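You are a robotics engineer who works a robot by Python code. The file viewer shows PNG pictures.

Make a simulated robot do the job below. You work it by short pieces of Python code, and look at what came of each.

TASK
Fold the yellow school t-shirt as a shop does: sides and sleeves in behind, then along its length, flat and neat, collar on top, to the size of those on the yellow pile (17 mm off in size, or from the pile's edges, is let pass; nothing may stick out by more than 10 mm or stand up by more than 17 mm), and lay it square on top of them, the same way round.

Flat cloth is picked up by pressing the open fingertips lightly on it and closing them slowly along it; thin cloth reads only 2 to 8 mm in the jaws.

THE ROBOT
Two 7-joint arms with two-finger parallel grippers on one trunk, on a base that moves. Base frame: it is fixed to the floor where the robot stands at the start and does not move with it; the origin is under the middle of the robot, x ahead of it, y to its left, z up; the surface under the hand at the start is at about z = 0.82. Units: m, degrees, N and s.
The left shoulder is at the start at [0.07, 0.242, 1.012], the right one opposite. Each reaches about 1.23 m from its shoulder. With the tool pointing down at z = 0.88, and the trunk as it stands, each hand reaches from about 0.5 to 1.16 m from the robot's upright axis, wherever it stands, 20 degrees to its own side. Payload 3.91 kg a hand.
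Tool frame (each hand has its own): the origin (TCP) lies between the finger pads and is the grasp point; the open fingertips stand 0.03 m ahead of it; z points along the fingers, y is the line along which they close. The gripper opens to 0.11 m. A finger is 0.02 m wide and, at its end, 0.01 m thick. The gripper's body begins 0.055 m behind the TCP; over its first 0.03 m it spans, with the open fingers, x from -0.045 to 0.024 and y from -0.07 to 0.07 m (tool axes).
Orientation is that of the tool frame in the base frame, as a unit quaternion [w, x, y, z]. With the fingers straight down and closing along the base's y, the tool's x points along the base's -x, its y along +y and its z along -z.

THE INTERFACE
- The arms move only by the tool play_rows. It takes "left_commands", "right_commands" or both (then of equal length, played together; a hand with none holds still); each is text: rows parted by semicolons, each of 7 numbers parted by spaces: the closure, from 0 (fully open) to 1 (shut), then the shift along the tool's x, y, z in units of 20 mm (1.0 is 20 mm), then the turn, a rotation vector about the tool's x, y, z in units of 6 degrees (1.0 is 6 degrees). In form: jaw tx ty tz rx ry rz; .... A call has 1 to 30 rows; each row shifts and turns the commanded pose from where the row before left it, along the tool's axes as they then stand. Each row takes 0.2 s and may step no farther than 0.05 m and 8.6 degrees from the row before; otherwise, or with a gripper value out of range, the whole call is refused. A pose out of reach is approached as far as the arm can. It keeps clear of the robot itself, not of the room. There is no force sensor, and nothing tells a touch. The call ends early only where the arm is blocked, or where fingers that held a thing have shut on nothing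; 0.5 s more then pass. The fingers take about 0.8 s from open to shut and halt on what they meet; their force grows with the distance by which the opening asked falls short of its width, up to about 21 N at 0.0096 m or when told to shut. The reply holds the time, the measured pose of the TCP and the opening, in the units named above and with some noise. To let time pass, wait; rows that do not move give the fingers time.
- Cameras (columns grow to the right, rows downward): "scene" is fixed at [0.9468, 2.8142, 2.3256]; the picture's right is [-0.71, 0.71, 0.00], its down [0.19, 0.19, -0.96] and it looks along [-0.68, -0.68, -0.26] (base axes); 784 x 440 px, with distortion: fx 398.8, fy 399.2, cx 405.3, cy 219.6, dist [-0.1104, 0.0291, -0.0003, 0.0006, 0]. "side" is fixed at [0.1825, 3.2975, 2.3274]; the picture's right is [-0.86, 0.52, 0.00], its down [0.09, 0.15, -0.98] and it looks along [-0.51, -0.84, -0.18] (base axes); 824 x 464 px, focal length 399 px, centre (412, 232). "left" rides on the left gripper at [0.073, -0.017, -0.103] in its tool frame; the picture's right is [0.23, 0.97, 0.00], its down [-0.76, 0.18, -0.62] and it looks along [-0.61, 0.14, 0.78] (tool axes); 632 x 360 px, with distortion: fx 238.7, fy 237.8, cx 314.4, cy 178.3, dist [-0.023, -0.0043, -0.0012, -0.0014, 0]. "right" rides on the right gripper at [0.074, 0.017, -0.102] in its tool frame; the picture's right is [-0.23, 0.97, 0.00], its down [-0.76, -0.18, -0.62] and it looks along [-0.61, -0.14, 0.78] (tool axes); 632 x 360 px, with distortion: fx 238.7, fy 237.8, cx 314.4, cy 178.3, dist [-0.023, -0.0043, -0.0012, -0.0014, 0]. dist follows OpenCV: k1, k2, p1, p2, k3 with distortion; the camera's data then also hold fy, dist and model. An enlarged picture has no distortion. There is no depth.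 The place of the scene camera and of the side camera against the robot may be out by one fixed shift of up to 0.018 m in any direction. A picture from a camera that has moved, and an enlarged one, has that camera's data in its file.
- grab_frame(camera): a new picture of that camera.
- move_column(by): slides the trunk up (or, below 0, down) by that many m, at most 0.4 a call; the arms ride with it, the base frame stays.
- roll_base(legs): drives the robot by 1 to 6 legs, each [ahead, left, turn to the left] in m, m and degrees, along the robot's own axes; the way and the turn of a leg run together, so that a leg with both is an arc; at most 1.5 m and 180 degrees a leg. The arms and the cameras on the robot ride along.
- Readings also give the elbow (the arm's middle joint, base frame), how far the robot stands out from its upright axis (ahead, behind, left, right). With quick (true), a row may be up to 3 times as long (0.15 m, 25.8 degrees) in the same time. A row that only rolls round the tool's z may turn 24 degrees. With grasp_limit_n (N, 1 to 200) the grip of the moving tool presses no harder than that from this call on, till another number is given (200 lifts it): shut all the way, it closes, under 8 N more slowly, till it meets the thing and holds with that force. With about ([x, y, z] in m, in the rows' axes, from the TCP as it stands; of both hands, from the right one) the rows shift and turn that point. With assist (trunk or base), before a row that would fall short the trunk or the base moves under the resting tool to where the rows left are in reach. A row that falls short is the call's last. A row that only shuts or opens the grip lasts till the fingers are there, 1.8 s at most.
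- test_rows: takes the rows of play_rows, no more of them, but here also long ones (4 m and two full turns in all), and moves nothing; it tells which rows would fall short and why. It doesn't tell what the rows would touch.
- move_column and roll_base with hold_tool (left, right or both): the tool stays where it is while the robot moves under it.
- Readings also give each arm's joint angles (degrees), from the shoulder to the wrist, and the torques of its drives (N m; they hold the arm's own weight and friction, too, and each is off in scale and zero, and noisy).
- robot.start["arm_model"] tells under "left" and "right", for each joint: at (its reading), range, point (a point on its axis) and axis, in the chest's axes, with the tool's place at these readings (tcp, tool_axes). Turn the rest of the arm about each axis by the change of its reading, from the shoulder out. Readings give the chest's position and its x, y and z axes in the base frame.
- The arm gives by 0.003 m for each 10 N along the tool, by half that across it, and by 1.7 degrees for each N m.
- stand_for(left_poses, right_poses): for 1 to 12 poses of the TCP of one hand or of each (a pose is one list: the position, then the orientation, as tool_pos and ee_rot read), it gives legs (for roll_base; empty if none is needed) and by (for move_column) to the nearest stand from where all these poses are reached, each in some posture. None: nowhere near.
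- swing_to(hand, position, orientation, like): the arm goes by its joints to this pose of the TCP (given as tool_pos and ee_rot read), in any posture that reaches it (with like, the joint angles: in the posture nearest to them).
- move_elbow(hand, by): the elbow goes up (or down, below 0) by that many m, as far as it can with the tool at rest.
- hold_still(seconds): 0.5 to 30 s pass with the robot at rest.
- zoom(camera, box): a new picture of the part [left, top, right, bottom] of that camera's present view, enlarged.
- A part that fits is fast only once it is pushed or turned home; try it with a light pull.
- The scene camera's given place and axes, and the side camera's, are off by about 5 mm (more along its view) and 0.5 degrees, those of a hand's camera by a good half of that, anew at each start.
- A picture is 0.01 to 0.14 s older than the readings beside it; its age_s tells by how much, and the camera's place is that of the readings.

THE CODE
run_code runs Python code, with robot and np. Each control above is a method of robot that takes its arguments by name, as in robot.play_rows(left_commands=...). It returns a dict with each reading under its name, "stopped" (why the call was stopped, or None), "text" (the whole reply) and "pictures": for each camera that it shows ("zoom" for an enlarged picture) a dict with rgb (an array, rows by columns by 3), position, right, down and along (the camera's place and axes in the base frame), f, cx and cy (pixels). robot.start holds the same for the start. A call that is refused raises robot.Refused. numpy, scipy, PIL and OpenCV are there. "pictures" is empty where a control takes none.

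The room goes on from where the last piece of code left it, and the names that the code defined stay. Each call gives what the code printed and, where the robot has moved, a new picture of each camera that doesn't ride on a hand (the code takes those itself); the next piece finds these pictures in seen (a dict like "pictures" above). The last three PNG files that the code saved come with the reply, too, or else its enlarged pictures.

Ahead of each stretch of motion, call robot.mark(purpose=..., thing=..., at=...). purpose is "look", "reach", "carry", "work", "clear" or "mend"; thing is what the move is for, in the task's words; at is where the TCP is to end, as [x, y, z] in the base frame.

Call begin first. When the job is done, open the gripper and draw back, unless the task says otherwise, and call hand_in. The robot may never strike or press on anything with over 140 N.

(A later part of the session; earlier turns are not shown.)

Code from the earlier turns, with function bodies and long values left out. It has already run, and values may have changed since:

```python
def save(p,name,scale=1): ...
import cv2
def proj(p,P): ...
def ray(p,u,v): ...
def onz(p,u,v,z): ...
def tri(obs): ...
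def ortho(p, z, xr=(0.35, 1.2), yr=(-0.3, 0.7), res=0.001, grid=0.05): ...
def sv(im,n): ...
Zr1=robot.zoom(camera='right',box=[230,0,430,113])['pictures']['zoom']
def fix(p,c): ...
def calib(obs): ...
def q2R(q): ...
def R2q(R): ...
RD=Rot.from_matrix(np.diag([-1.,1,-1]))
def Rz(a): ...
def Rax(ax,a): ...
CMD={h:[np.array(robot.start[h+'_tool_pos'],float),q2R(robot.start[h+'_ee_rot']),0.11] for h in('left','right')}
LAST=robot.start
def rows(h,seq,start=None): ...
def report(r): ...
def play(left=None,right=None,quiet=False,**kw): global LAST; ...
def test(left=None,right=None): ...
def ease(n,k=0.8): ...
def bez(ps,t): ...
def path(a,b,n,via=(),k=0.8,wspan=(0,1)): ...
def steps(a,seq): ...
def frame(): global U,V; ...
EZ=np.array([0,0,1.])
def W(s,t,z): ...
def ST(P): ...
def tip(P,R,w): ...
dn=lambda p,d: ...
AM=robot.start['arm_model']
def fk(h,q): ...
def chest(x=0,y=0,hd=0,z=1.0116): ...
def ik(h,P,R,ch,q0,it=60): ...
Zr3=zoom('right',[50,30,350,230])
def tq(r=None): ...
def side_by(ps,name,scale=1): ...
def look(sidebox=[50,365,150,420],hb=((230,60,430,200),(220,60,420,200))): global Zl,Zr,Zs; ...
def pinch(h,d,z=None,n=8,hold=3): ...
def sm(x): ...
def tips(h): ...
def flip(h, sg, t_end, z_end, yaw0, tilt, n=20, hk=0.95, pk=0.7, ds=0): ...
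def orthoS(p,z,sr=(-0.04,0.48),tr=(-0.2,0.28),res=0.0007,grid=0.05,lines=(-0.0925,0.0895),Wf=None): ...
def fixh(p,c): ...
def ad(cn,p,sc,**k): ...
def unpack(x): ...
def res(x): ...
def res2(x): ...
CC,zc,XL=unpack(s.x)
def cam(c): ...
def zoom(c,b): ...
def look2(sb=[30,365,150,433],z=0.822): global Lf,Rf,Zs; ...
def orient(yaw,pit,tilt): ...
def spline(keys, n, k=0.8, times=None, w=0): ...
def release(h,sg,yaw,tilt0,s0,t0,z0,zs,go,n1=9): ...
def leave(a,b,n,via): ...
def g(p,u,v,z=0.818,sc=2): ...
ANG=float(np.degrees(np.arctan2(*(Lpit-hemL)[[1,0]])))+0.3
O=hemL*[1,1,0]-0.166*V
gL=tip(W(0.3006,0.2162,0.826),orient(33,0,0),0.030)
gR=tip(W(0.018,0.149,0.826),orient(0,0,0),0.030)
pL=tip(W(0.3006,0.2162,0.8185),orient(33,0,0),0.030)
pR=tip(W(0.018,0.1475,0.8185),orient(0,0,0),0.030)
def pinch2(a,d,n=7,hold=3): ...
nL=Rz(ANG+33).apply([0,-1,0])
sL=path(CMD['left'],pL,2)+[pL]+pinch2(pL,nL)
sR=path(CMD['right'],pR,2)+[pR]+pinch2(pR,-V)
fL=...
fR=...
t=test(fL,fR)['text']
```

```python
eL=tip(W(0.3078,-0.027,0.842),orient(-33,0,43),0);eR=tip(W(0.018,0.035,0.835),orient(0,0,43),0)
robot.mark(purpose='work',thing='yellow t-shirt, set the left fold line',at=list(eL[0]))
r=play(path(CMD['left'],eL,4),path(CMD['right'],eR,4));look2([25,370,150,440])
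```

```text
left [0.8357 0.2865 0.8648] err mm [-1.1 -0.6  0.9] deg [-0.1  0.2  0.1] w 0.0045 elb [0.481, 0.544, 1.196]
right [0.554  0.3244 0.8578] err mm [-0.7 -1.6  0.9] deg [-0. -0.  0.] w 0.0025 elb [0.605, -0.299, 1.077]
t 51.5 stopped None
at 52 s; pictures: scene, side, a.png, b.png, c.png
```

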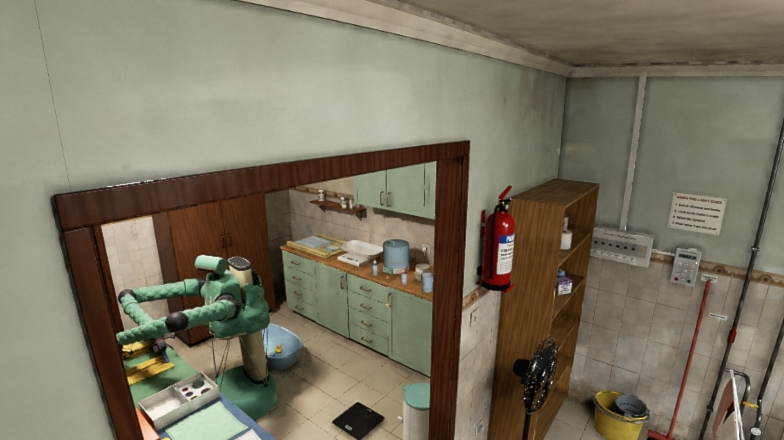

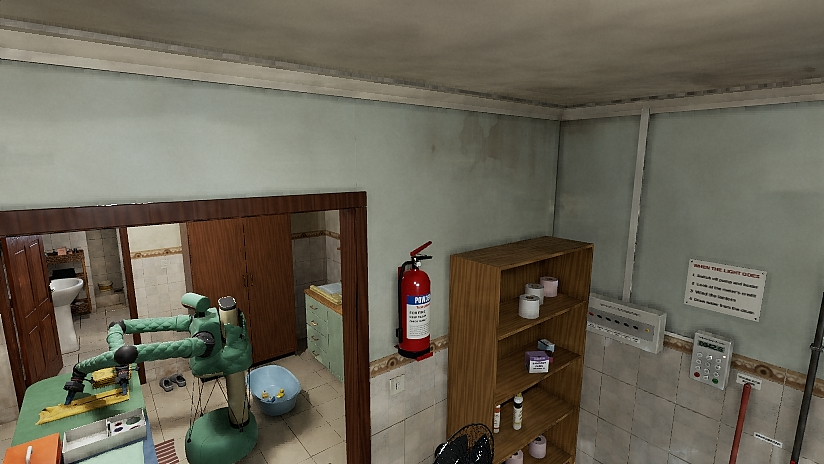

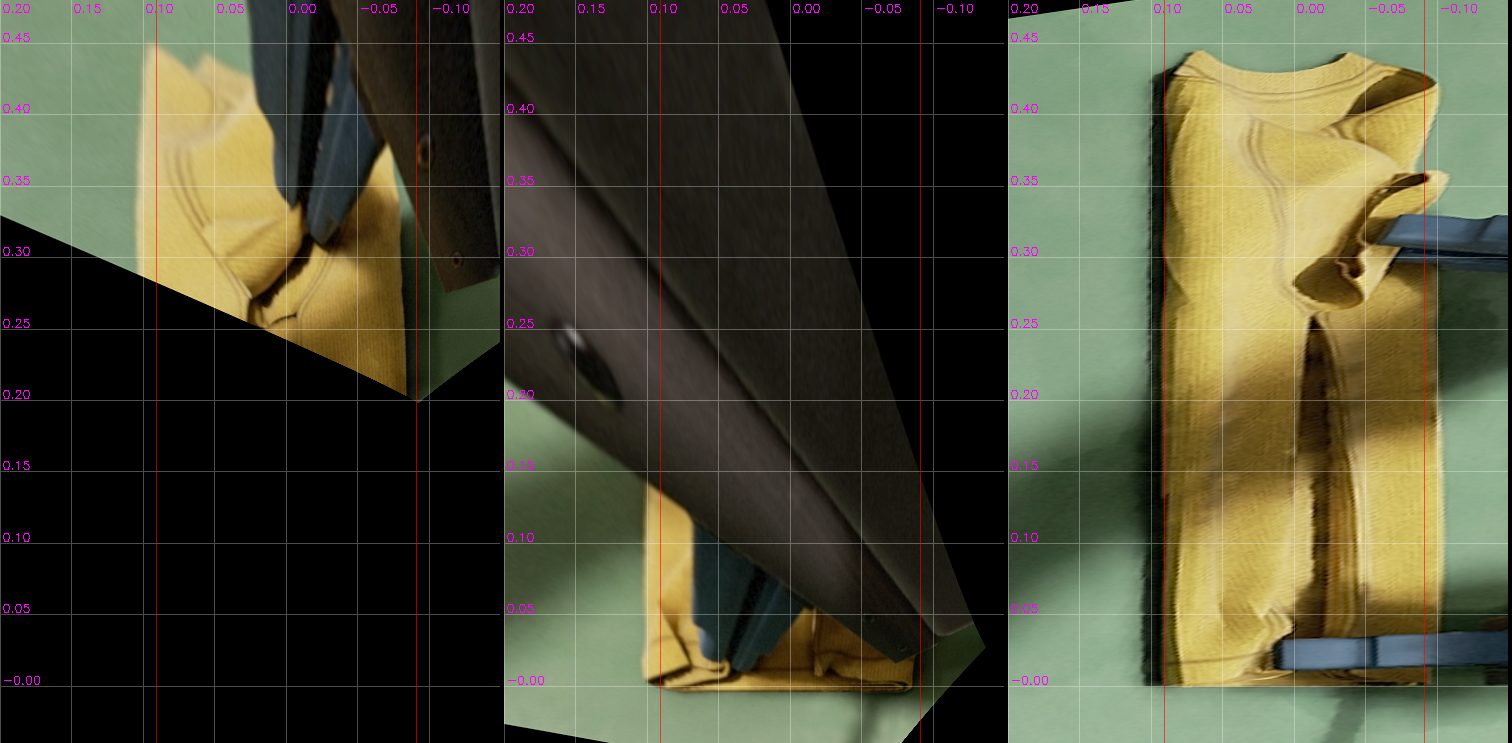

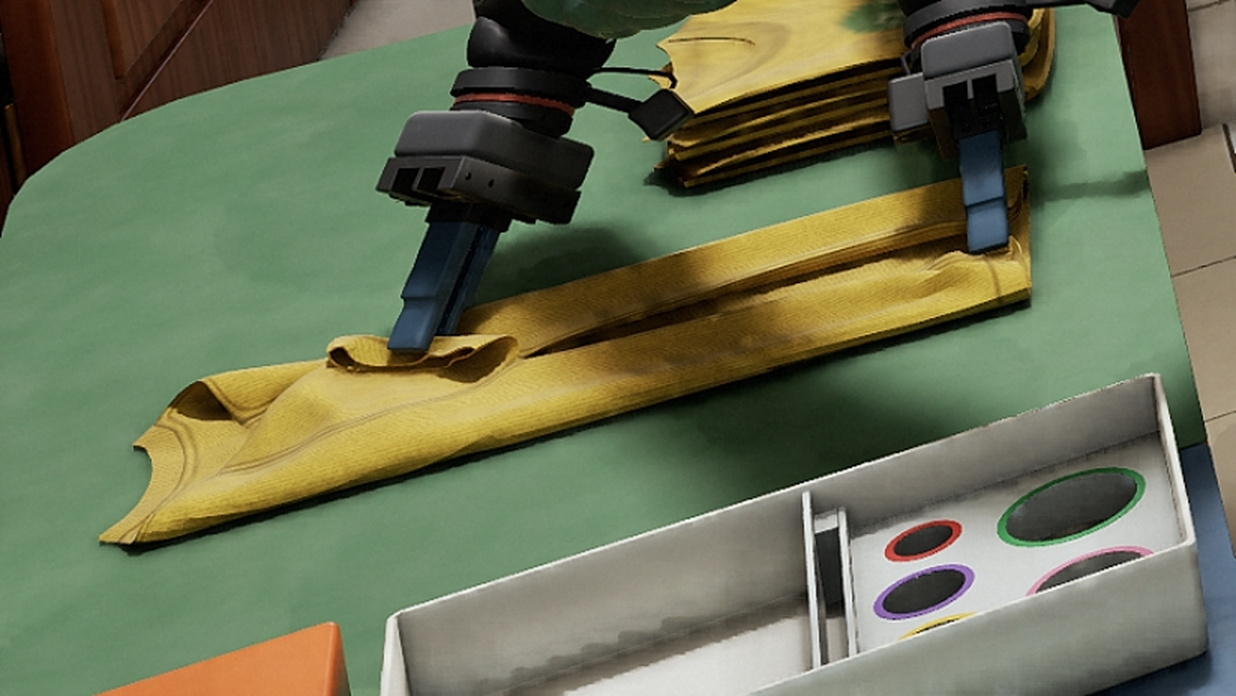

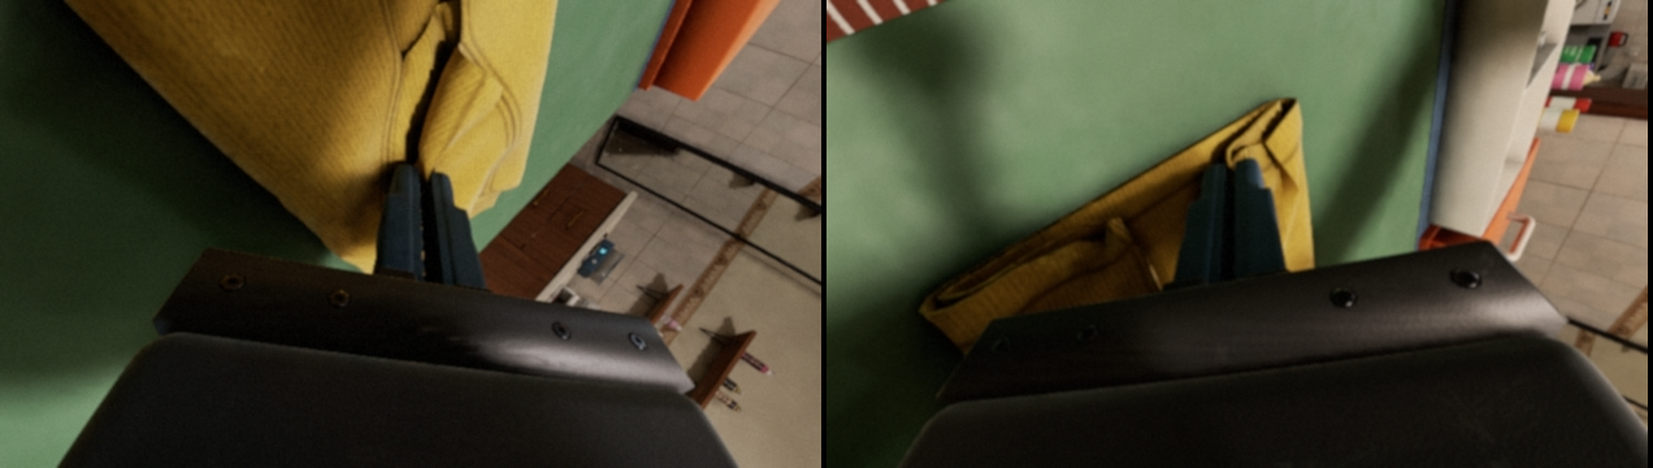

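```python
def release2(sg,yaw,tilt0,s0,t0,z0,zs,wmax,go,n1=9):
    d=ST(O+Rz(ANG+yaw).apply([0,-sg,0]));out=[]
    for i in range(1,n1+1):
        x=i/n1;w=0.005+(wmax-0.005)*sm(i/3.5);tl=tilt0*(1-sm(i/8));a=(wmax-0.005)/2*sm(i/3.5)+go*np.clip((i-2)/(n1-2),0,1)
        z=max(zs,z0+(w/2+0.01)*np.sin(np.radians(abs(tl)))-0.0125*np.sin(np.radians(abs(tilt0))))
        out.append(tip(W(s0+d[0]*a,t0+d[1]*a,z),orient(yaw,0,tl),w))
    return out
rl=release2(1,-33,43,0.3078,-0.027,0.842,0.839,0.02,0.046);rr=release2(1,0,43,0.018,0.035,0.835,0.834,0.016,0.022)
hL=tip(W(0.24,-0.02,0.99),orient(-45,0,0),0.036);hR=tip(W(0.0,-0.04,0.97),orient(-20,0,0),0.036)
sL=rl+leave(rl[-1],hL,8,[rl[-1][0]-0.012*V+0.04*EZ]);sR=rr+leave(rr[-1],hR,8,[rr[-1][0]+0.05*EZ])
print(steps(CMD['left'],sL),steps(CMD['right'],sR))
t=test(sL,sR)['text'];print(t)
if t.startswith('every'):
    robot.mark(purpose='clear',thing='yellow t-shirt, let go of the left side',at=list(hL[0]))
    r=play(sL,sR);look2([25,370,150,440]);print(r['text'])
```

```text
(np.float64(0.0289), np.float64(7.89)) (np.float64(0.0246), np.float64(7.89))
every row is in reach
left [0.7768 0.3065 1.0208] err mm [-1.8 -0.7  0.8] deg [-0.2  0.1  0.1] w 0.0345 elb [0.395, 0.641, 1.185]
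right [0.5396 0.2688 1.0012] err mm [-1.  -1.5  1.2] deg [-0.1  0.   0.1] w 0.036 elb [0.543, -0.228, 1.277]
t 55.8 stopped None
time: 55.8
left_tool_pos: [0.7768, 0.3065, 1.0208]
left_ee_rot: [0.0, 0.349, 0.937, -0.002]
left_grip_width: 0.0345
left_joint angles: [119.8, 51.0, -107.9, 99.9, 108.7, -92.2, 5.6]
left_joint torques: [38.47, -9.72, 12.93, -5.6, 0.46, -0.1, -0.13]
left_elbow: [0.395, 0.641, 1.185]
right_tool_pos: [0.5396, 0.2688, 1.0012]
right_ee_rot: [0.0, 0.138, 0.99, -0.001]
right_grip_width: 0.036
right_joint angles: [119.7, 2.3, -97.0, 102.7, -62.4, 78.9, -68.3]
right_joint torques: [40.47, 9.58, 15.64, -7.9, -0.05, -0.24, 0.06]
right_elbow: [0.543, -0.228, 1.277]
left joints allow a turn about the tool's z of: [180.0, -180.0]
right joints allow a turn about the tool's z of: [210.0, -110.0]
trunk travel left (down, up): [-0.457, 0.483]
robot x, y, heading: [-0.0003, 0.0018, 0.0]
stands out: [0.83, 0.27, 0.74, 0.32]
chest position: [0.0111, 0.0024, 1.0121]
chest axes: [[0.9999, -0.0001, -0.0109], [0.0, 1.0, -0.0024], [0.0109, 0.0024, 0.9999]]
at 56 s; pictures: scene, side, a.png, b.png, c.png
```

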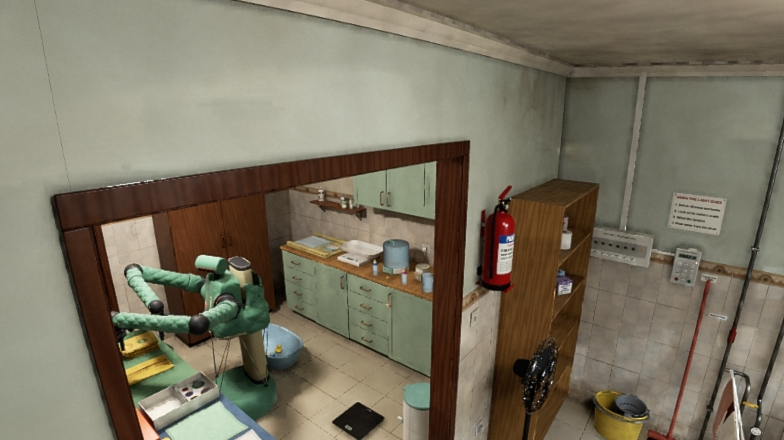

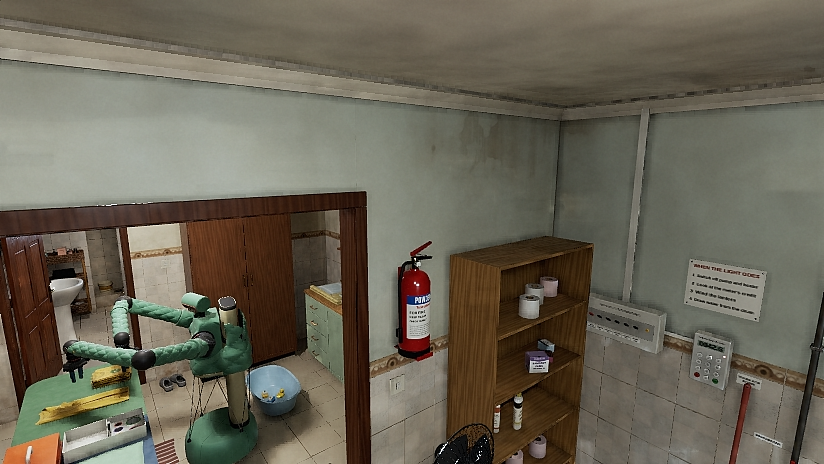

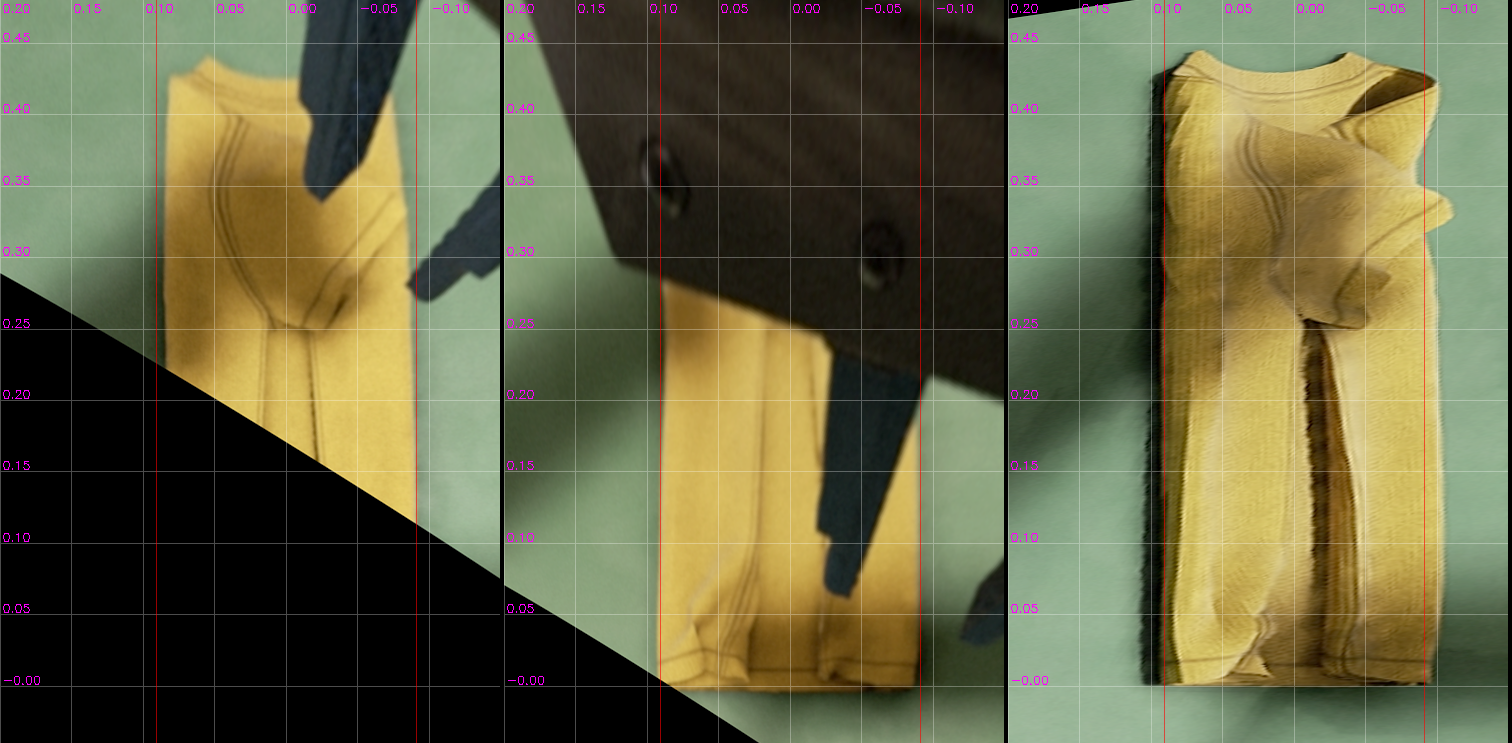

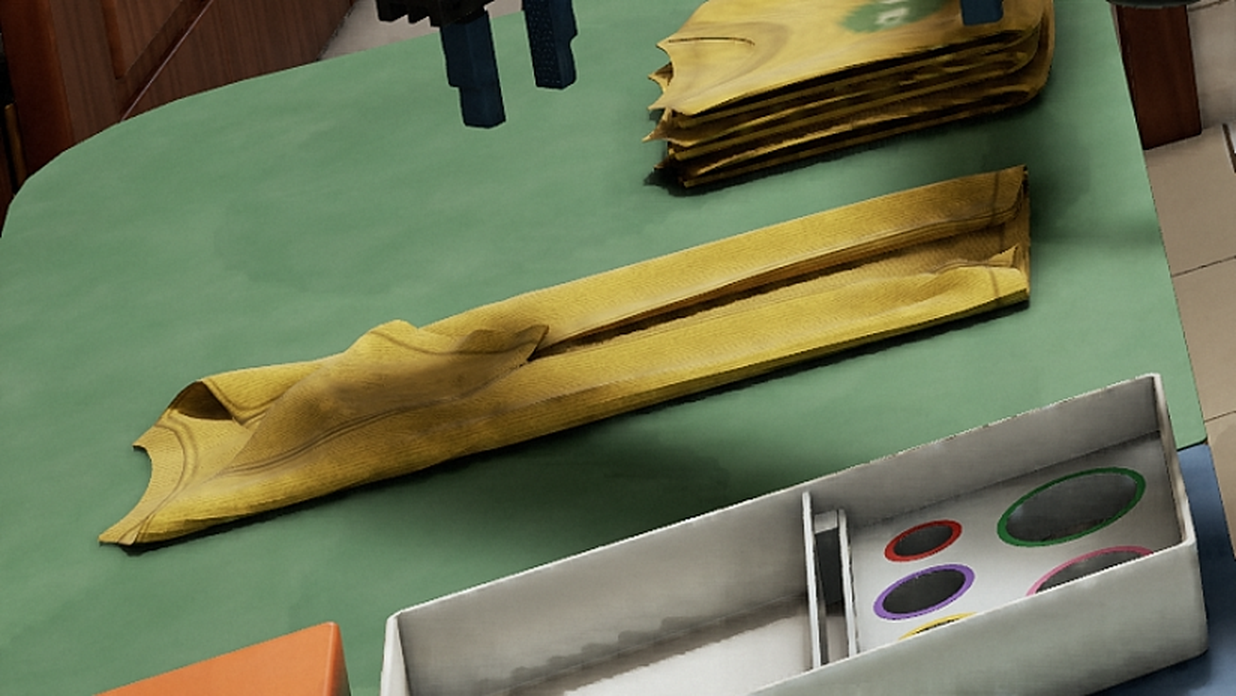

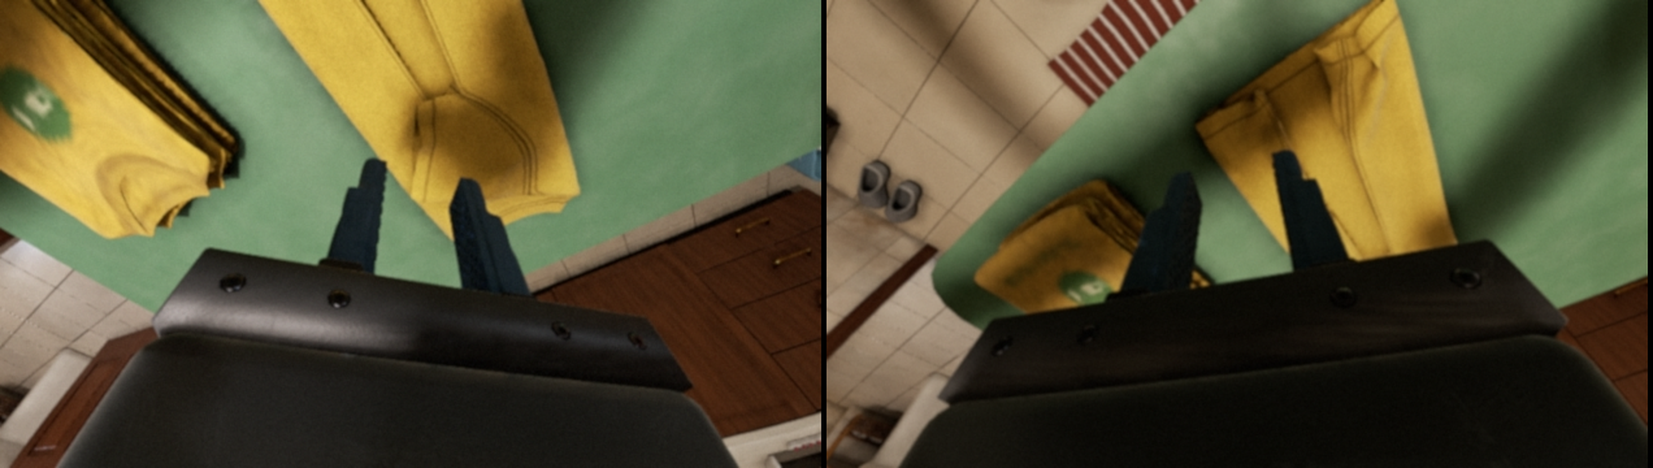

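```python
Zb=zoom('left',[180,0,480,200]);Zc=zoom('right',[260,0,500,150]);Zd=zoom('side',[32,395,92,429])
save(Zb,'a.png',2);save(Zc,'b.png',2);save(Zd,'c.png',1.5)
Zpile=zoom('left',[0,0,210,200])
```

```text
at 56 s; pictures: a.png, b.png, c.png
```

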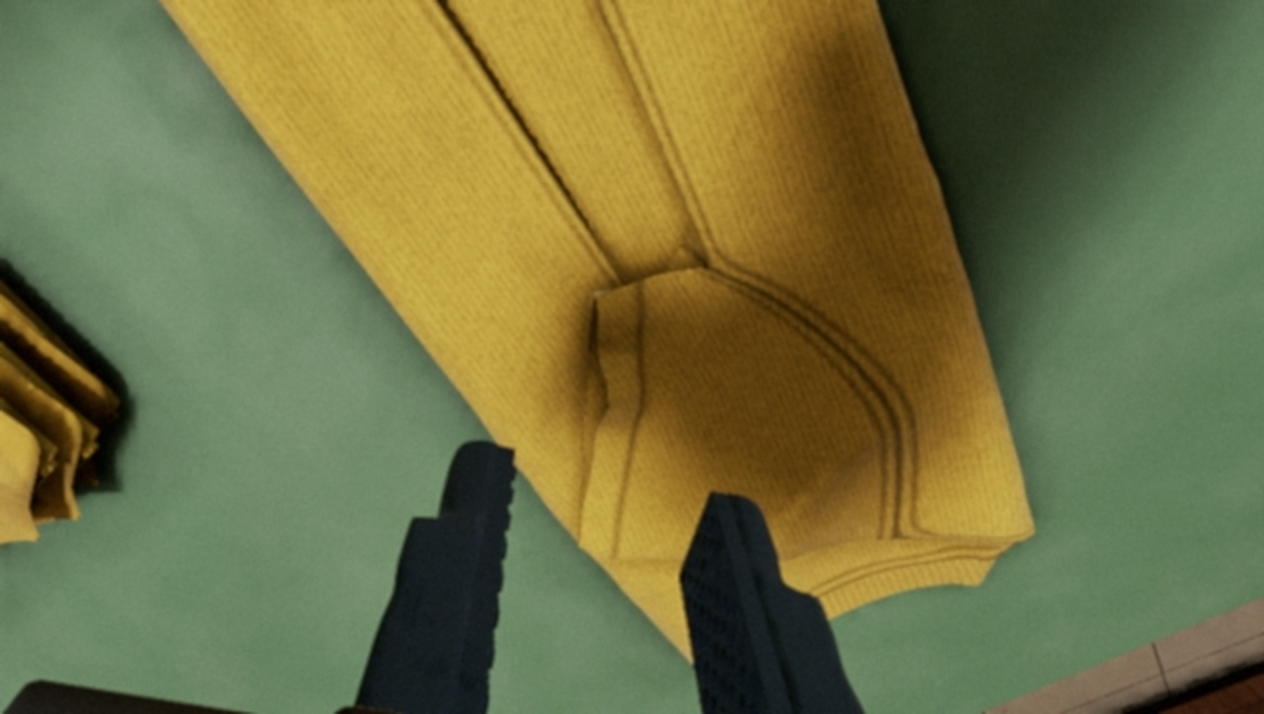

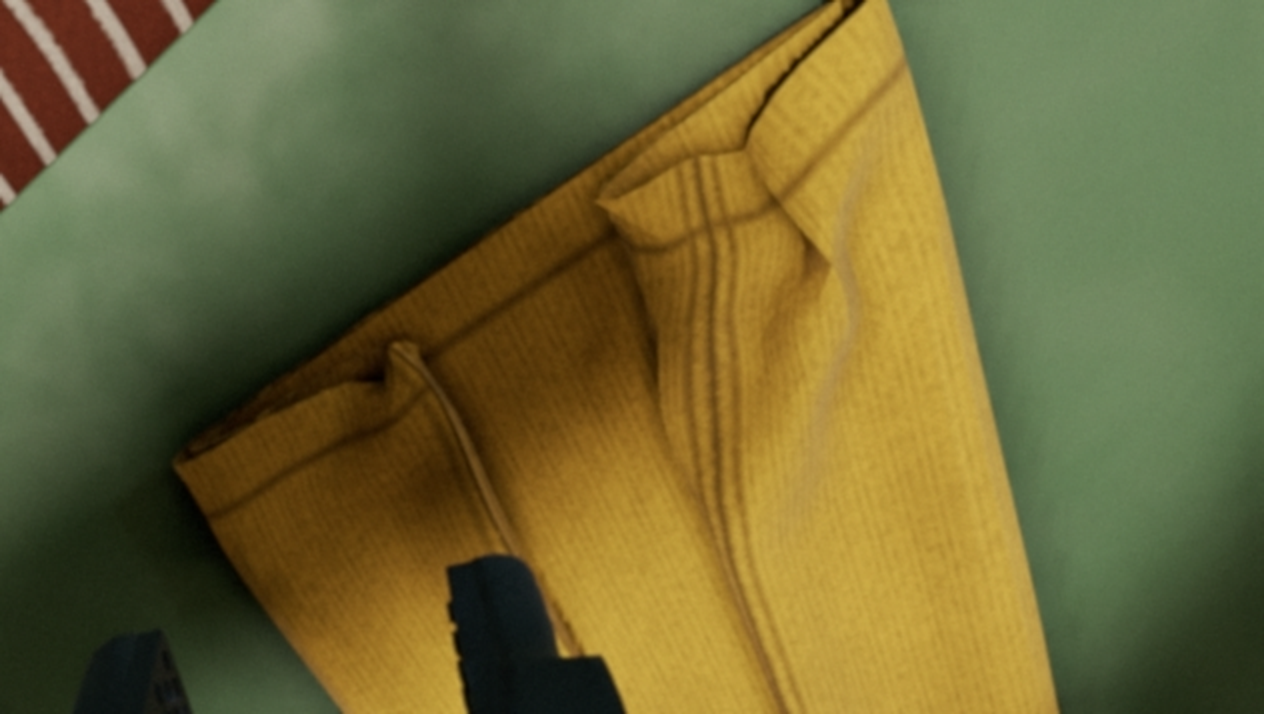

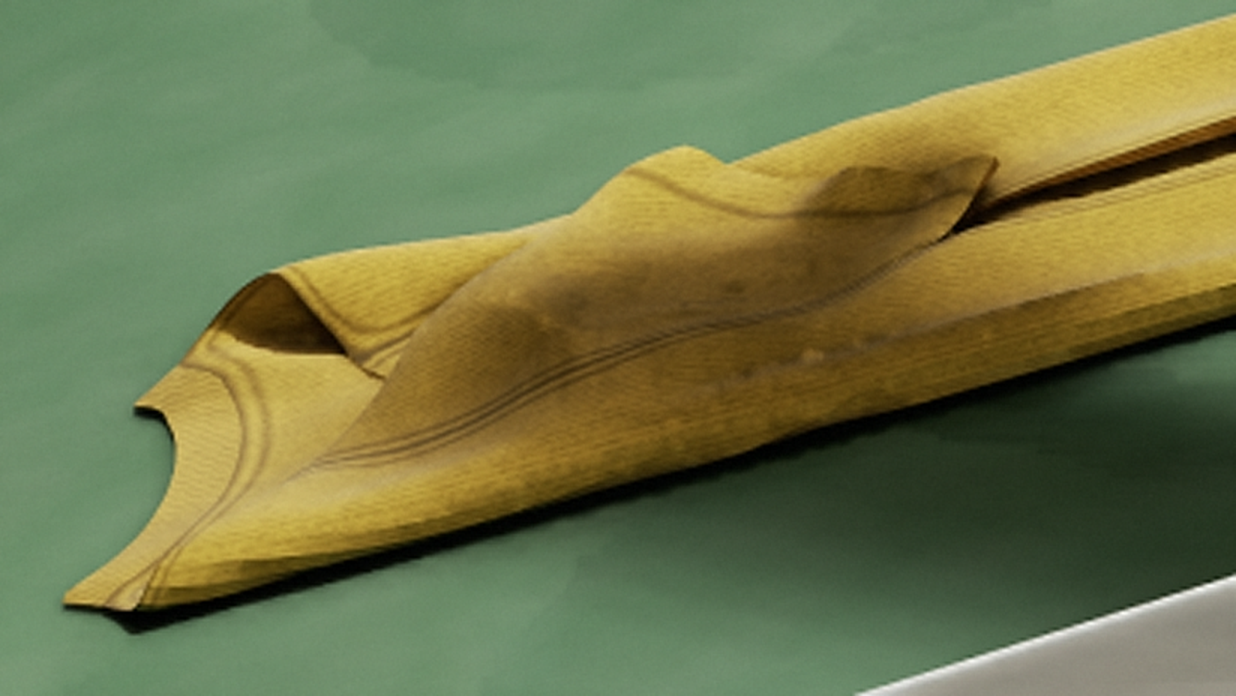

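```python
for uv in[(878,0),(938,180),(985,345),(1034,530),(160,0),(340,235),(490,435),(580,545),(690,660),(977,586)]:print(uv,ST(g(Zb,*uv,.823)).round(3))
for uv in[(888,0),(960,290),(1057,710),(173,464),(342,712),(500,228),(830,3)]:print('R',uv,ST(g(Zc,*uv,.822)).round(3))
X,e=tri([(Zb,1034/2,530/2),(Zd,137/1.5,608/1.5)]);print('L shoulder',ST(X),X[2],e)
X,e=tri([(Zb,582/2,545/2),(Zd,688/1.5,147/1.5)]);print('sleeve tip',ST(X),X[2],e)
X,e=tri([(Zb,977/2,586/2),(Zd,65/1.5,602/1.5)]);print('colL',ST(X),X[2],e)
save(Zpile,'a.png',1.5)
sv(np.hstack([ortho(Zpile,0.868,xr=(0.5,0.82),yr=(-0.1,0.2),res=0.0005,grid=0.02),ortho(fixh(Zr3,CC['right']),0.868,xr=(0.5,0.82),yr=(-0.1,0.2),res=0.0005,grid=0.02),ortho(fixh(Zr1,CC['right']),0.868,xr=(0.5,0.82),yr=(-0.1,0.2),res=0.0005,grid=0.02)]),'b.png')
```

```text
(878, 0) [0.22  0.084]
(938, 180) [0.275 0.086]
(985, 345) [0.336 0.085]
(1034, 530) [0.424 0.082]
(160, 0) [ 0.112 -0.09 ]
(340, 235) [ 0.187 -0.088]
(490, 435) [ 0.271 -0.087]
(580, 545) [ 0.332 -0.083]
(690, 660) [ 0.413 -0.072]
(977, 586) [0.44  0.054]
R (888, 0) [0.004 0.093]
R (960, 290) [0.067 0.092]
R (1057, 710) [0.2   0.088]
R (173, 464) [-0.002 -0.086]
R (342, 712) [ 0.084 -0.089]
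R (500, 228) [-0.003  0.009]
R (830, 3) [-0.002  0.083]
L shoulder [0.42723734 0.08252649] 0.8201012739097754 [0.0003, 0.0008]
sleeve tip [ 0.32403986 -0.07754687] 0.8376615488865184 [0.0006, 0.0018]
colL [0.44778494 0.05523127] 0.8149893446228469 [0.0002, 0.0008]
at 56 s; pictures: a.png, b.png
```

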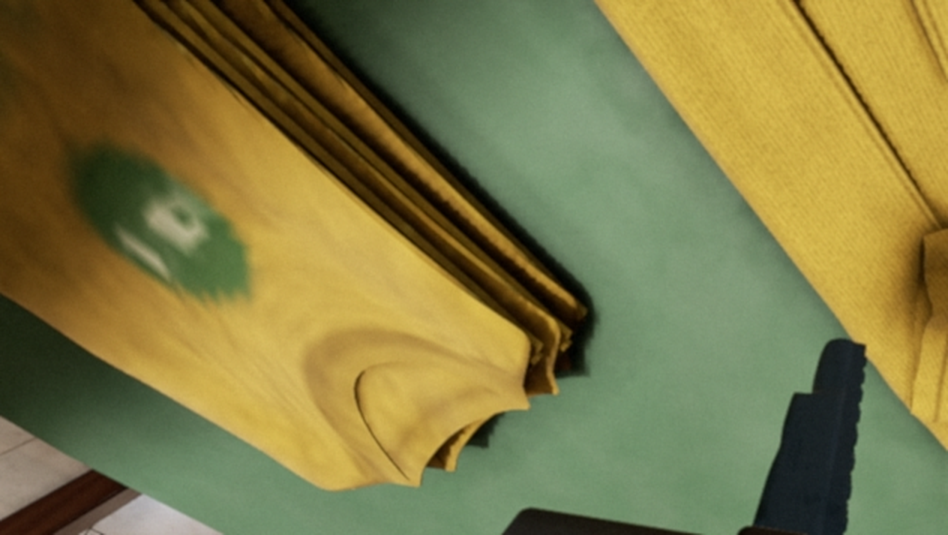

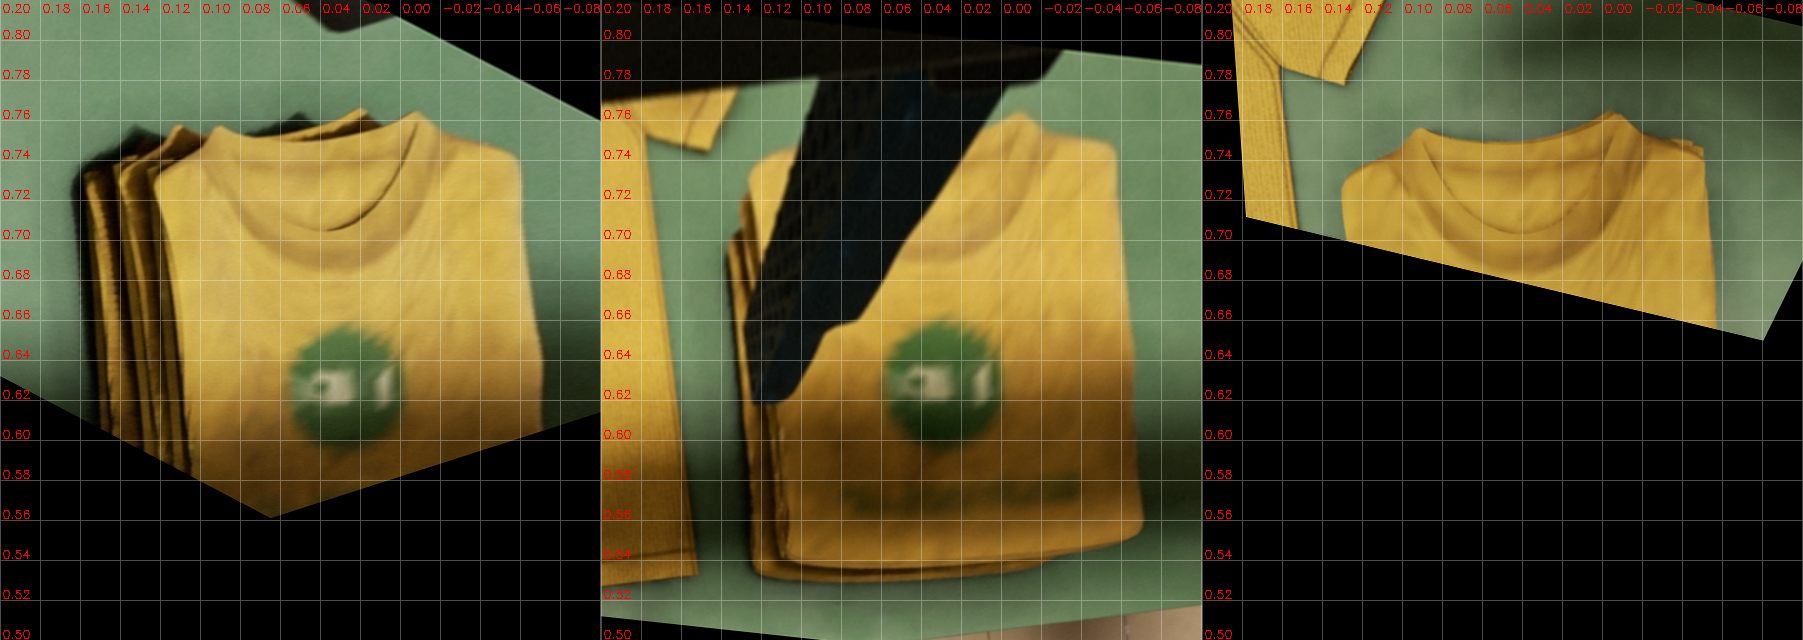

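```python
def ori2(yaw,pitch,lean=0,ang=None):
    # yaw: about vertical; lean: wrist toward +V (deg); pitch: fingers point toward +U (deg from straight down)
    return Rz(ANG if ang is None else ang)*Rax([0,1,0],-pitch)*Rax([1,0,0],-lean)*Rz(yaw)*RD
print(ori2(-90,30,0).apply([0,0,1]),ori2(-90,0,10).apply([0,0,1]),ori2(-90,0,0).apply([1,0,0]))
def foldA(sg,lean,yaw,pend):
    return [tip(W(s,sg*0.069,z),ori2(yaw,p,sg*lean),0) for s,z,p in[(0.035,0.93,0),(0.035,0.825,0),(0.10,0.92,0),(0.22,0.94,-10),(0.32,0.90,pend*.8),(0.392,0.845,pend)]]
for lean in(6,):
  for pend in(-25,-35,-45):
    print(lean,pend,test(foldA(1,lean,-90,pend),foldA(-1,lean,-90,pend))['text'][:600])
PC=np.array([0.737,0.036,0]);PA=4.8
def carry(sg,yaw,lean,p0,p1):
    u=Rz(PA).apply([1,0,0]);v=Rz(PA).apply([0,1,0]);out=[]
    out.append(tip(W(-0.07,sg*0.062,0.826),ori2(yaw,p0,sg*lean,7.2),0))
    out.append(tip(W(0.0,sg*0.062,1.0),ori2(yaw,20,sg*lean,7.2),0))
    out.append(tip(W(0.02,-0.14+sg*0.062,1.10),ori2(yaw,0,sg*lean,6),0))
    for s,z,p in[(-0.18,1.09,0),(-0.10,1.02,p1*.5),(-0.04,0.93,p1*.9),(-0.025,0.888,p1)]:out.append(tip(PC+s*u+sg*0.062*v+z*EZ,ori2(yaw,p,sg*lean,PA),0))
    return out
Q0={h:LAST[h+'_joint angles'] for h in('left','right')}
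def chain(h,S,ch,q=None):
    q=np.array(Q0[h] if q is None else q);o=[];prev=None
    for s in S:
        for x in (path(prev,s,6,k=0) if prev else [s]): q,e,Ps=ik(h,x[0],x[1],chest(*ch),q,80)
        prev=s;o.append((round(e,3),q.round(0).astype(int).tolist(),Ps[3].round(2).tolist()))
    return o
for ch in[(0,0,0,1.0116),(0,0,0,1.3),(0,0.15,5,1.3),(0,0.15,5,1.45)]:
    print(ch)
    for h,sg in(('left',1),('right',-1)):
        o=chain(h,foldA(sg,6,-90,-35)+carry(sg,-90,18,55,-50),ch);print(' ',h,[x[0] for x in o]);print('     ',o[5][1:],o[6][1:],o[-1][1:])
```

```text
[ 0.498753    0.03529093 -0.8660254 ] [ 0.01225641 -0.1732151  -0.98480775] [-0.07058185  0.99750599  0.        ]
6 -25 right hand would fall short: row 6 (row 6: joint 2 at its end (1 is at the shoulder); short by 0.038 m and 2.0 degrees; no clear posture reaches the last pose from here; it does with the base 0.141 m ahead and 0.141 to the left; with assist the robot looks for a place from which the rows are in reach)
6 -35 right hand would fall short: row 6 (row 6: joint 2, 6 at its end (1 is at the shoulder); short by 0.07 m and 5.0 degrees; no clear posture reaches the last pose from here; it does with the base 0.2 m ahead and 0.0 to the left; with assist the robot looks for a place from which the rows are in reach)
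6 -45 left hand would fall short: row 6 (row 6: joint 3, 6 at its end (1 is at the shoulder); short by 0.023 m and 2.0 degrees; no clear posture reaches the last pose from here; it does with the base 0.1 m ahead and 0.0 to the left; it does with the tool turned by [18.0, -20.0, -13.0] degrees about the base axes; with assist the robot looks for a place from which the rows are in reach)
right hand would fall short: row 6 (row 6: joint 2, 6 at its end (1 is at the shoulder); short by 0.097 m and 9.0 degrees; no clear posture reaches the last pose from here; it does with the base 0.2 m ahead and 0.0 to
(0, 0, 0, 1.0116)
  left [np.float64(0.0), np.float64(0.0), np.float64(0.0), np.float64(0.0), np.float64(0.0), np.float64(0.0), np.float64(0.112), np.float64(0.0), np.float64(0.0), np.float64(0.0), np.float64(0.0), np.float64(0.0), np.float64(0.0)]
      ([102, 29, -123, 42, 131, -113, -74], [0.55, 0.47, 1.09]) ([157, 132, -145, 142, 70, -65, -73], [-0.04, 0.66, 0.69]) ([114, 32, -126, 89, 162, -89, -40], [0.51, 0.5, 1.19])
  right [np.float64(0.0), np.float64(0.0), np.float64(0.0), np.float64(0.0), np.float64(0.0), np.float64(0.089), np.float64(0.0), np.float64(0.0), np.float64(0.0), np.float64(0.0), np.float64(0.0), np.float64(0.0), np.float64(0.0)]
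      ([97, -13, -111, 24, -39, 106, -49], [0.56, -0.02, 1.02]) ([138, -16, -122, 135, -140, 65, 70], [0.43, -0.07, 1.38]) ([110, 24, -119, 83, -21, 95, -41], [0.56, -0.43, 1.16])
(0, 0, 0, 1.3)
  left [np.float64(0.0), np.float64(0.0), np.float64(0.0), np.float64(0.0), np.float64(0.0), np.float64(0.0), np.float64(0.0), np.float64(0.0), np.float64(0.0), np.float64(0.0), np.float64(0.0), np.float64(0.0), np.float64(0.0)]
      ([79, 21, -115, 22, 122, -104, -85], [0.57, 0.4, 1.18]) ([64, 86, -123, 137, -38, -45, 30], [0.13, 0.78, 1.25]) ([75, 34, -97, 81, 130, -90, -36], [0.52, 0.51, 1.17])
  right [np.float64(0.0), np.float64(0.0), np.float64(0.0), np.float64(0.0), np.float64(0.002), np.float64(0.085), np.float64(0.005), np.float64(0.0), np.float64(0.0), np.float64(0.0), np.float64(0.0), np.float64(0.0), np.float64(0.0)]
      ([75, -21, -90, 10, -77, 96, -60], [0.54, -0.02, 1.17]) ([100, -21, -143, 120, -162, 82, 71], [0.57, -0.03, 1.34]) ([93, 18, -127, 74, -28, 83, -53], [0.59, -0.39, 1.3])
(0, 0.15, 5, 1.3)
  left [np.float64(0.0), np.float64(0.0), np.float64(0.0), np.float64(0.0), np.float64(0.0), np.float64(0.0), np.float64(0.0), np.float64(0.0), np.float64(0.0), np.float64(0.0), np.float64(0.0), np.float64(0.0), np.float64(0.0)]
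      ([78, 7, -111, 20, 120, -104, -77], [0.57, 0.47, 1.17]) ([63, 60, -122, 140, -27, -67, 22], [0.26, 0.87, 1.15]) ([78, 15, -101, 72, 134, -85, -33], [0.56, 0.54, 1.18])
  right [np.float64(0.0), np.float64(0.0), np.float64(0.0), np.float64(0.0), np.float64(0.0), np.float64(0.033), np.float64(0.581), np.float64(0.486), np.float64(0.473), np.float64(0.505), np.float64(0.374), np.float64(0.268), np.float64(0.234)]
      ([76, -12, -118, 4, -49, 106, -70], [0.61, 0.03, 1.19]) ([47, -21, -84, 4, -107, 20, -83], [0.43, 0.17, 0.96]) ([68, 4, 1, 4, -162, 113, -83], [0.61, -0.08, 1.13])
(0, 0.15, 5, 1.45)
  left [np.float64(0.0), np.float64(0.0), np.float64(0.0), np.float64(0.0), np.float64(0.0), np.float64(0.055), np.float64(0.486), np.float64(0.489), np.float64(0.431), np.float64(0.405), np.float64(0.253), np.float64(0.134), np.float64(0.105)]
      ([69, 0, -114, 6, 122, -99, -84], [0.55, 0.49, 1.27]) ([32, 9, 17, 4, 77, -73, -170], [0.35, 0.52, 1.02]) ([64, -21, -145, 4, 162, -109, -63], [0.5, 0.22, 1.2])
  right [np.float64(0.0), np.float64(0.0), np.float64(0.0), np.float64(0.0), np.float64(0.0), np.float64(0.073), np.float64(0.101), np.float64(0.0), np.float64(0.0), np.float64(0.0), np.float64(0.0), np.float64(0.0), np.float64(0.0)]
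      ([74, -4, -121, 24, -44, 91, -65], [0.56, 0.1, 1.24]) ([82, -4, -145, 118, -162, 87, 59], [0.61, 0.02, 1.34]) ([76, 35, -116, 69, -46, 87, -60], [0.56, -0.33, 1.32])
at 56 s; pictures: scene, side
```

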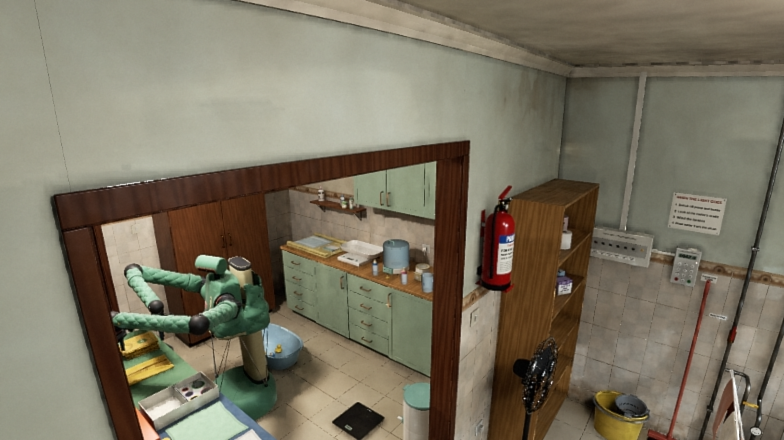

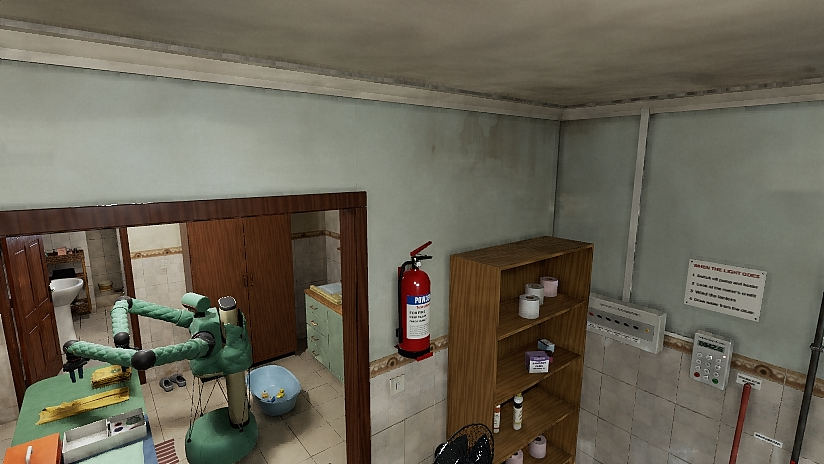

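```python
import time
def ik2(h,P,R,ch,q0,it=25):
    c,Rc=ch;Pt=Rc.T@(P-c);Rt=Rc.T@R.as_matrix();lo,hi=np.array(AM[h]['range']).T;q=np.array(q0,float)
    for k in range(it):
        p,Rm,Ps,As=fk(h,q);e=np.r_[Pt-p,0.3*cv2.Rodrigues(Rt@Rm.T)[0].ravel()]
        J=np.vstack([np.cross(As,p-Ps).T,0.3*As.T]);Ji=J.T@np.linalg.inv(J@J.T+2e-4*np.eye(6))
        gq=np.clip(25-(q-lo),0,None)-np.clip(25-(hi-q),0,None)
        dq=np.degrees(Ji@e)+((np.eye(7)-Ji@J)@gq*0.3 if k<it-3 else 0)
        dq*=min(1,15/(np.abs(dq).max()+1e-9));q=q+dq
    m=np.minimum(q-lo,hi-q)
    return q,np.linalg.norm(e),(Rc@Ps.T).T+c,m
def chain2(h,S,ch,q=None):
    q=np.array(Q0[h] if q is None else q);o=[];prev=None;C=chest(*ch)
    for s in S:
        for x in (path(prev,s,3,k=0) if prev else [s]): q,e,Ps,m=ik2(h,x[0],x[1],C,q,8 if prev else 25)
        prev=s;o.append((e,m.min(),int(m.argmin())+1,q.copy(),Ps))
    return o
def score(o): return min(x[1]-1000*max(0,x[0]-0.002) for x in o)
t0=time.time();R_=[]
for x in(-0.05,0,0.05,0.1):
  for y in(0.1,0.2,0.3):
    for hd in(0,10):
      for z in(1.0116,1.15,1.3):
        ch=(x,y,hd,z);sc=[score(chain2(h,[foldA(sg,6,-90,-35)[i] for i in(1,3,5)],ch)) for h,sg in(('left',1),('right',-1))]
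        R_.append((round(min(sc),1),ch,np.round(sc,0).tolist()))
print(time.time()-t0);[print(r_) for r_ in sorted(R_,reverse=True)[:14]]
print([r_ for r_ in sorted(R_,reverse=True) if r_[1][0]<=0][:6])
```

```text
2.4683034420013428
(np.float64(17.1), (0.05, 0.3, 0, 1.3), [17.0, 19.0])
(np.float64(16.9), (0.05, 0.2, 10, 1.3), [17.0, 19.0])
(np.float64(15.5), (0.05, 0.1, 10, 1.3), [15.0, 21.0])
(np.float64(15.0), (0.05, 0.2, 0, 1.3), [15.0, 17.0])
(np.float64(14.5), (0.05, 0.3, 10, 1.3), [17.0, 14.0])
(np.float64(14.4), (0.1, 0.1, 10, 1.3), [14.0, 21.0])
(np.float64(14.3), (0.1, 0.2, 10, 1.3), [14.0, 15.0])
(np.float64(12.7), (0.05, 0.2, 10, 1.15), [13.0, 13.0])
(np.float64(11.9), (0.1, 0.3, 0, 1.3), [12.0, 14.0])
(np.float64(11.1), (0.05, 0.1, 10, 1.15), [11.0, 18.0])
(np.float64(10.3), (0.05, 0.3, 0, 1.15), [10.0, 13.0])
(np.float64(10.0), (0.1, 0.1, 0, 1.3), [10.0, 15.0])
(np.float64(9.7), (0.1, 0.2, 0, 1.3), [10.0, 19.0])
(np.float64(9.7), (0, 0.3, 0, 1.15), [13.0, 10.0])
[(np.float64(9.7), (0, 0.3, 0, 1.15), [13.0, 10.0]), (np.float64(5.9), (0, 0.2, 10, 1.15), [6.0, 14.0]), (np.float64(5.7), (0, 0.3, 10, 1.15), [6.0, 13.0]), (np.float64(4.9), (0, 0.3, 0, 1.0116), [7.0, 5.0]), (np.float64(4.2), (0, 0.1, 10, 1.15), [4.0, 10.0]), (np.float64(3.7), (0, 0.2, 0, 1.15), [12.0, 4.0])]
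at 56 s; pictures: none, as the robot has not moved
```

```python
t0=time.time();R2_=[]
for x in(-0.1,-0.05,0,0.05):
  for y in(0.0,0.1,0.2,0.3):
    for hd in(0,10):
      for z in(1.15,1.3,1.45):
        ch=(x,y,hd,z);sc=[]
        for h,sg in(('left',1),('right',-1)):
            S=carry(sg,-90,22,50,-55);S=[foldA(sg,6,-90,0)[0],S[0],S[2],S[-1]]
            sc.append(score(chain2(h,S,ch)[1:]))
        R2_.append((round(min(sc),1),ch,np.round(sc,0).tolist()))
print(time.time()-t0);[print(r_) for r_ in sorted(R2_,reverse=True)[:20]]
```

```text
3.8440868854522705
(np.float64(4.9), (-0.1, 0.0, 10, 1.15), [7.0, 5.0])
(np.float64(3.7), (-0.1, 0.0, 0, 1.15), [4.0, 6.0])
(np.float64(2.6), (-0.05, 0.0, 10, 1.15), [3.0, 6.0])
(np.float64(-0.7), (-0.05, 0.0, 0, 1.15), [-1.0, 6.0])
(np.float64(-1.2), (-0.1, 0.1, 0, 1.15), [-0.0, -1.0])
(np.float64(-1.8), (0, 0.0, 10, 1.15), [-2.0, 8.0])
(np.float64(-2.7), (-0.1, 0.1, 10, 1.15), [4.0, -3.0])
(np.float64(-2.9), (-0.05, 0.1, 10, 1.15), [-1.0, -3.0])
(np.float64(-4.2), (0.05, 0.0, 10, 1.3), [6.0, -4.0])
(np.float64(-4.8), (0, 0.0, 0, 1.15), [-5.0, 8.0])
(np.float64(-5.2), (-0.05, 0.1, 0, 1.15), [-5.0, -2.0])
(np.float64(-5.7), (0.05, 0.0, 0, 1.3), [4.0, -6.0])
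(np.float64(-5.8), (0.05, 0.0, 10, 1.15), [-6.0, 7.0])
(np.float64(-6.1), (0, 0.1, 10, 1.15), [-6.0, -2.0])
(np.float64(-6.2), (0, 0.0, 10, 1.3), [10.0, -6.0])
(np.float64(-6.5), (-0.1, 0.2, 0, 1.15), [-2.0, -6.0])
(np.float64(-6.8), (0, 0.0, 0, 1.3), [7.0, -7.0])
(np.float64(-7.3), (-0.05, 0.0, 0, 1.3), [11.0, -7.0])
(np.float64(-7.5), (-0.1, 0.0, 0, 1.3), [14.0, -7.0])
(np.float64(-7.8), (-0.05, 0.0, 10, 1.3), [13.0, -8.0])
at 56 s; pictures: none, as the robot has not moved
```

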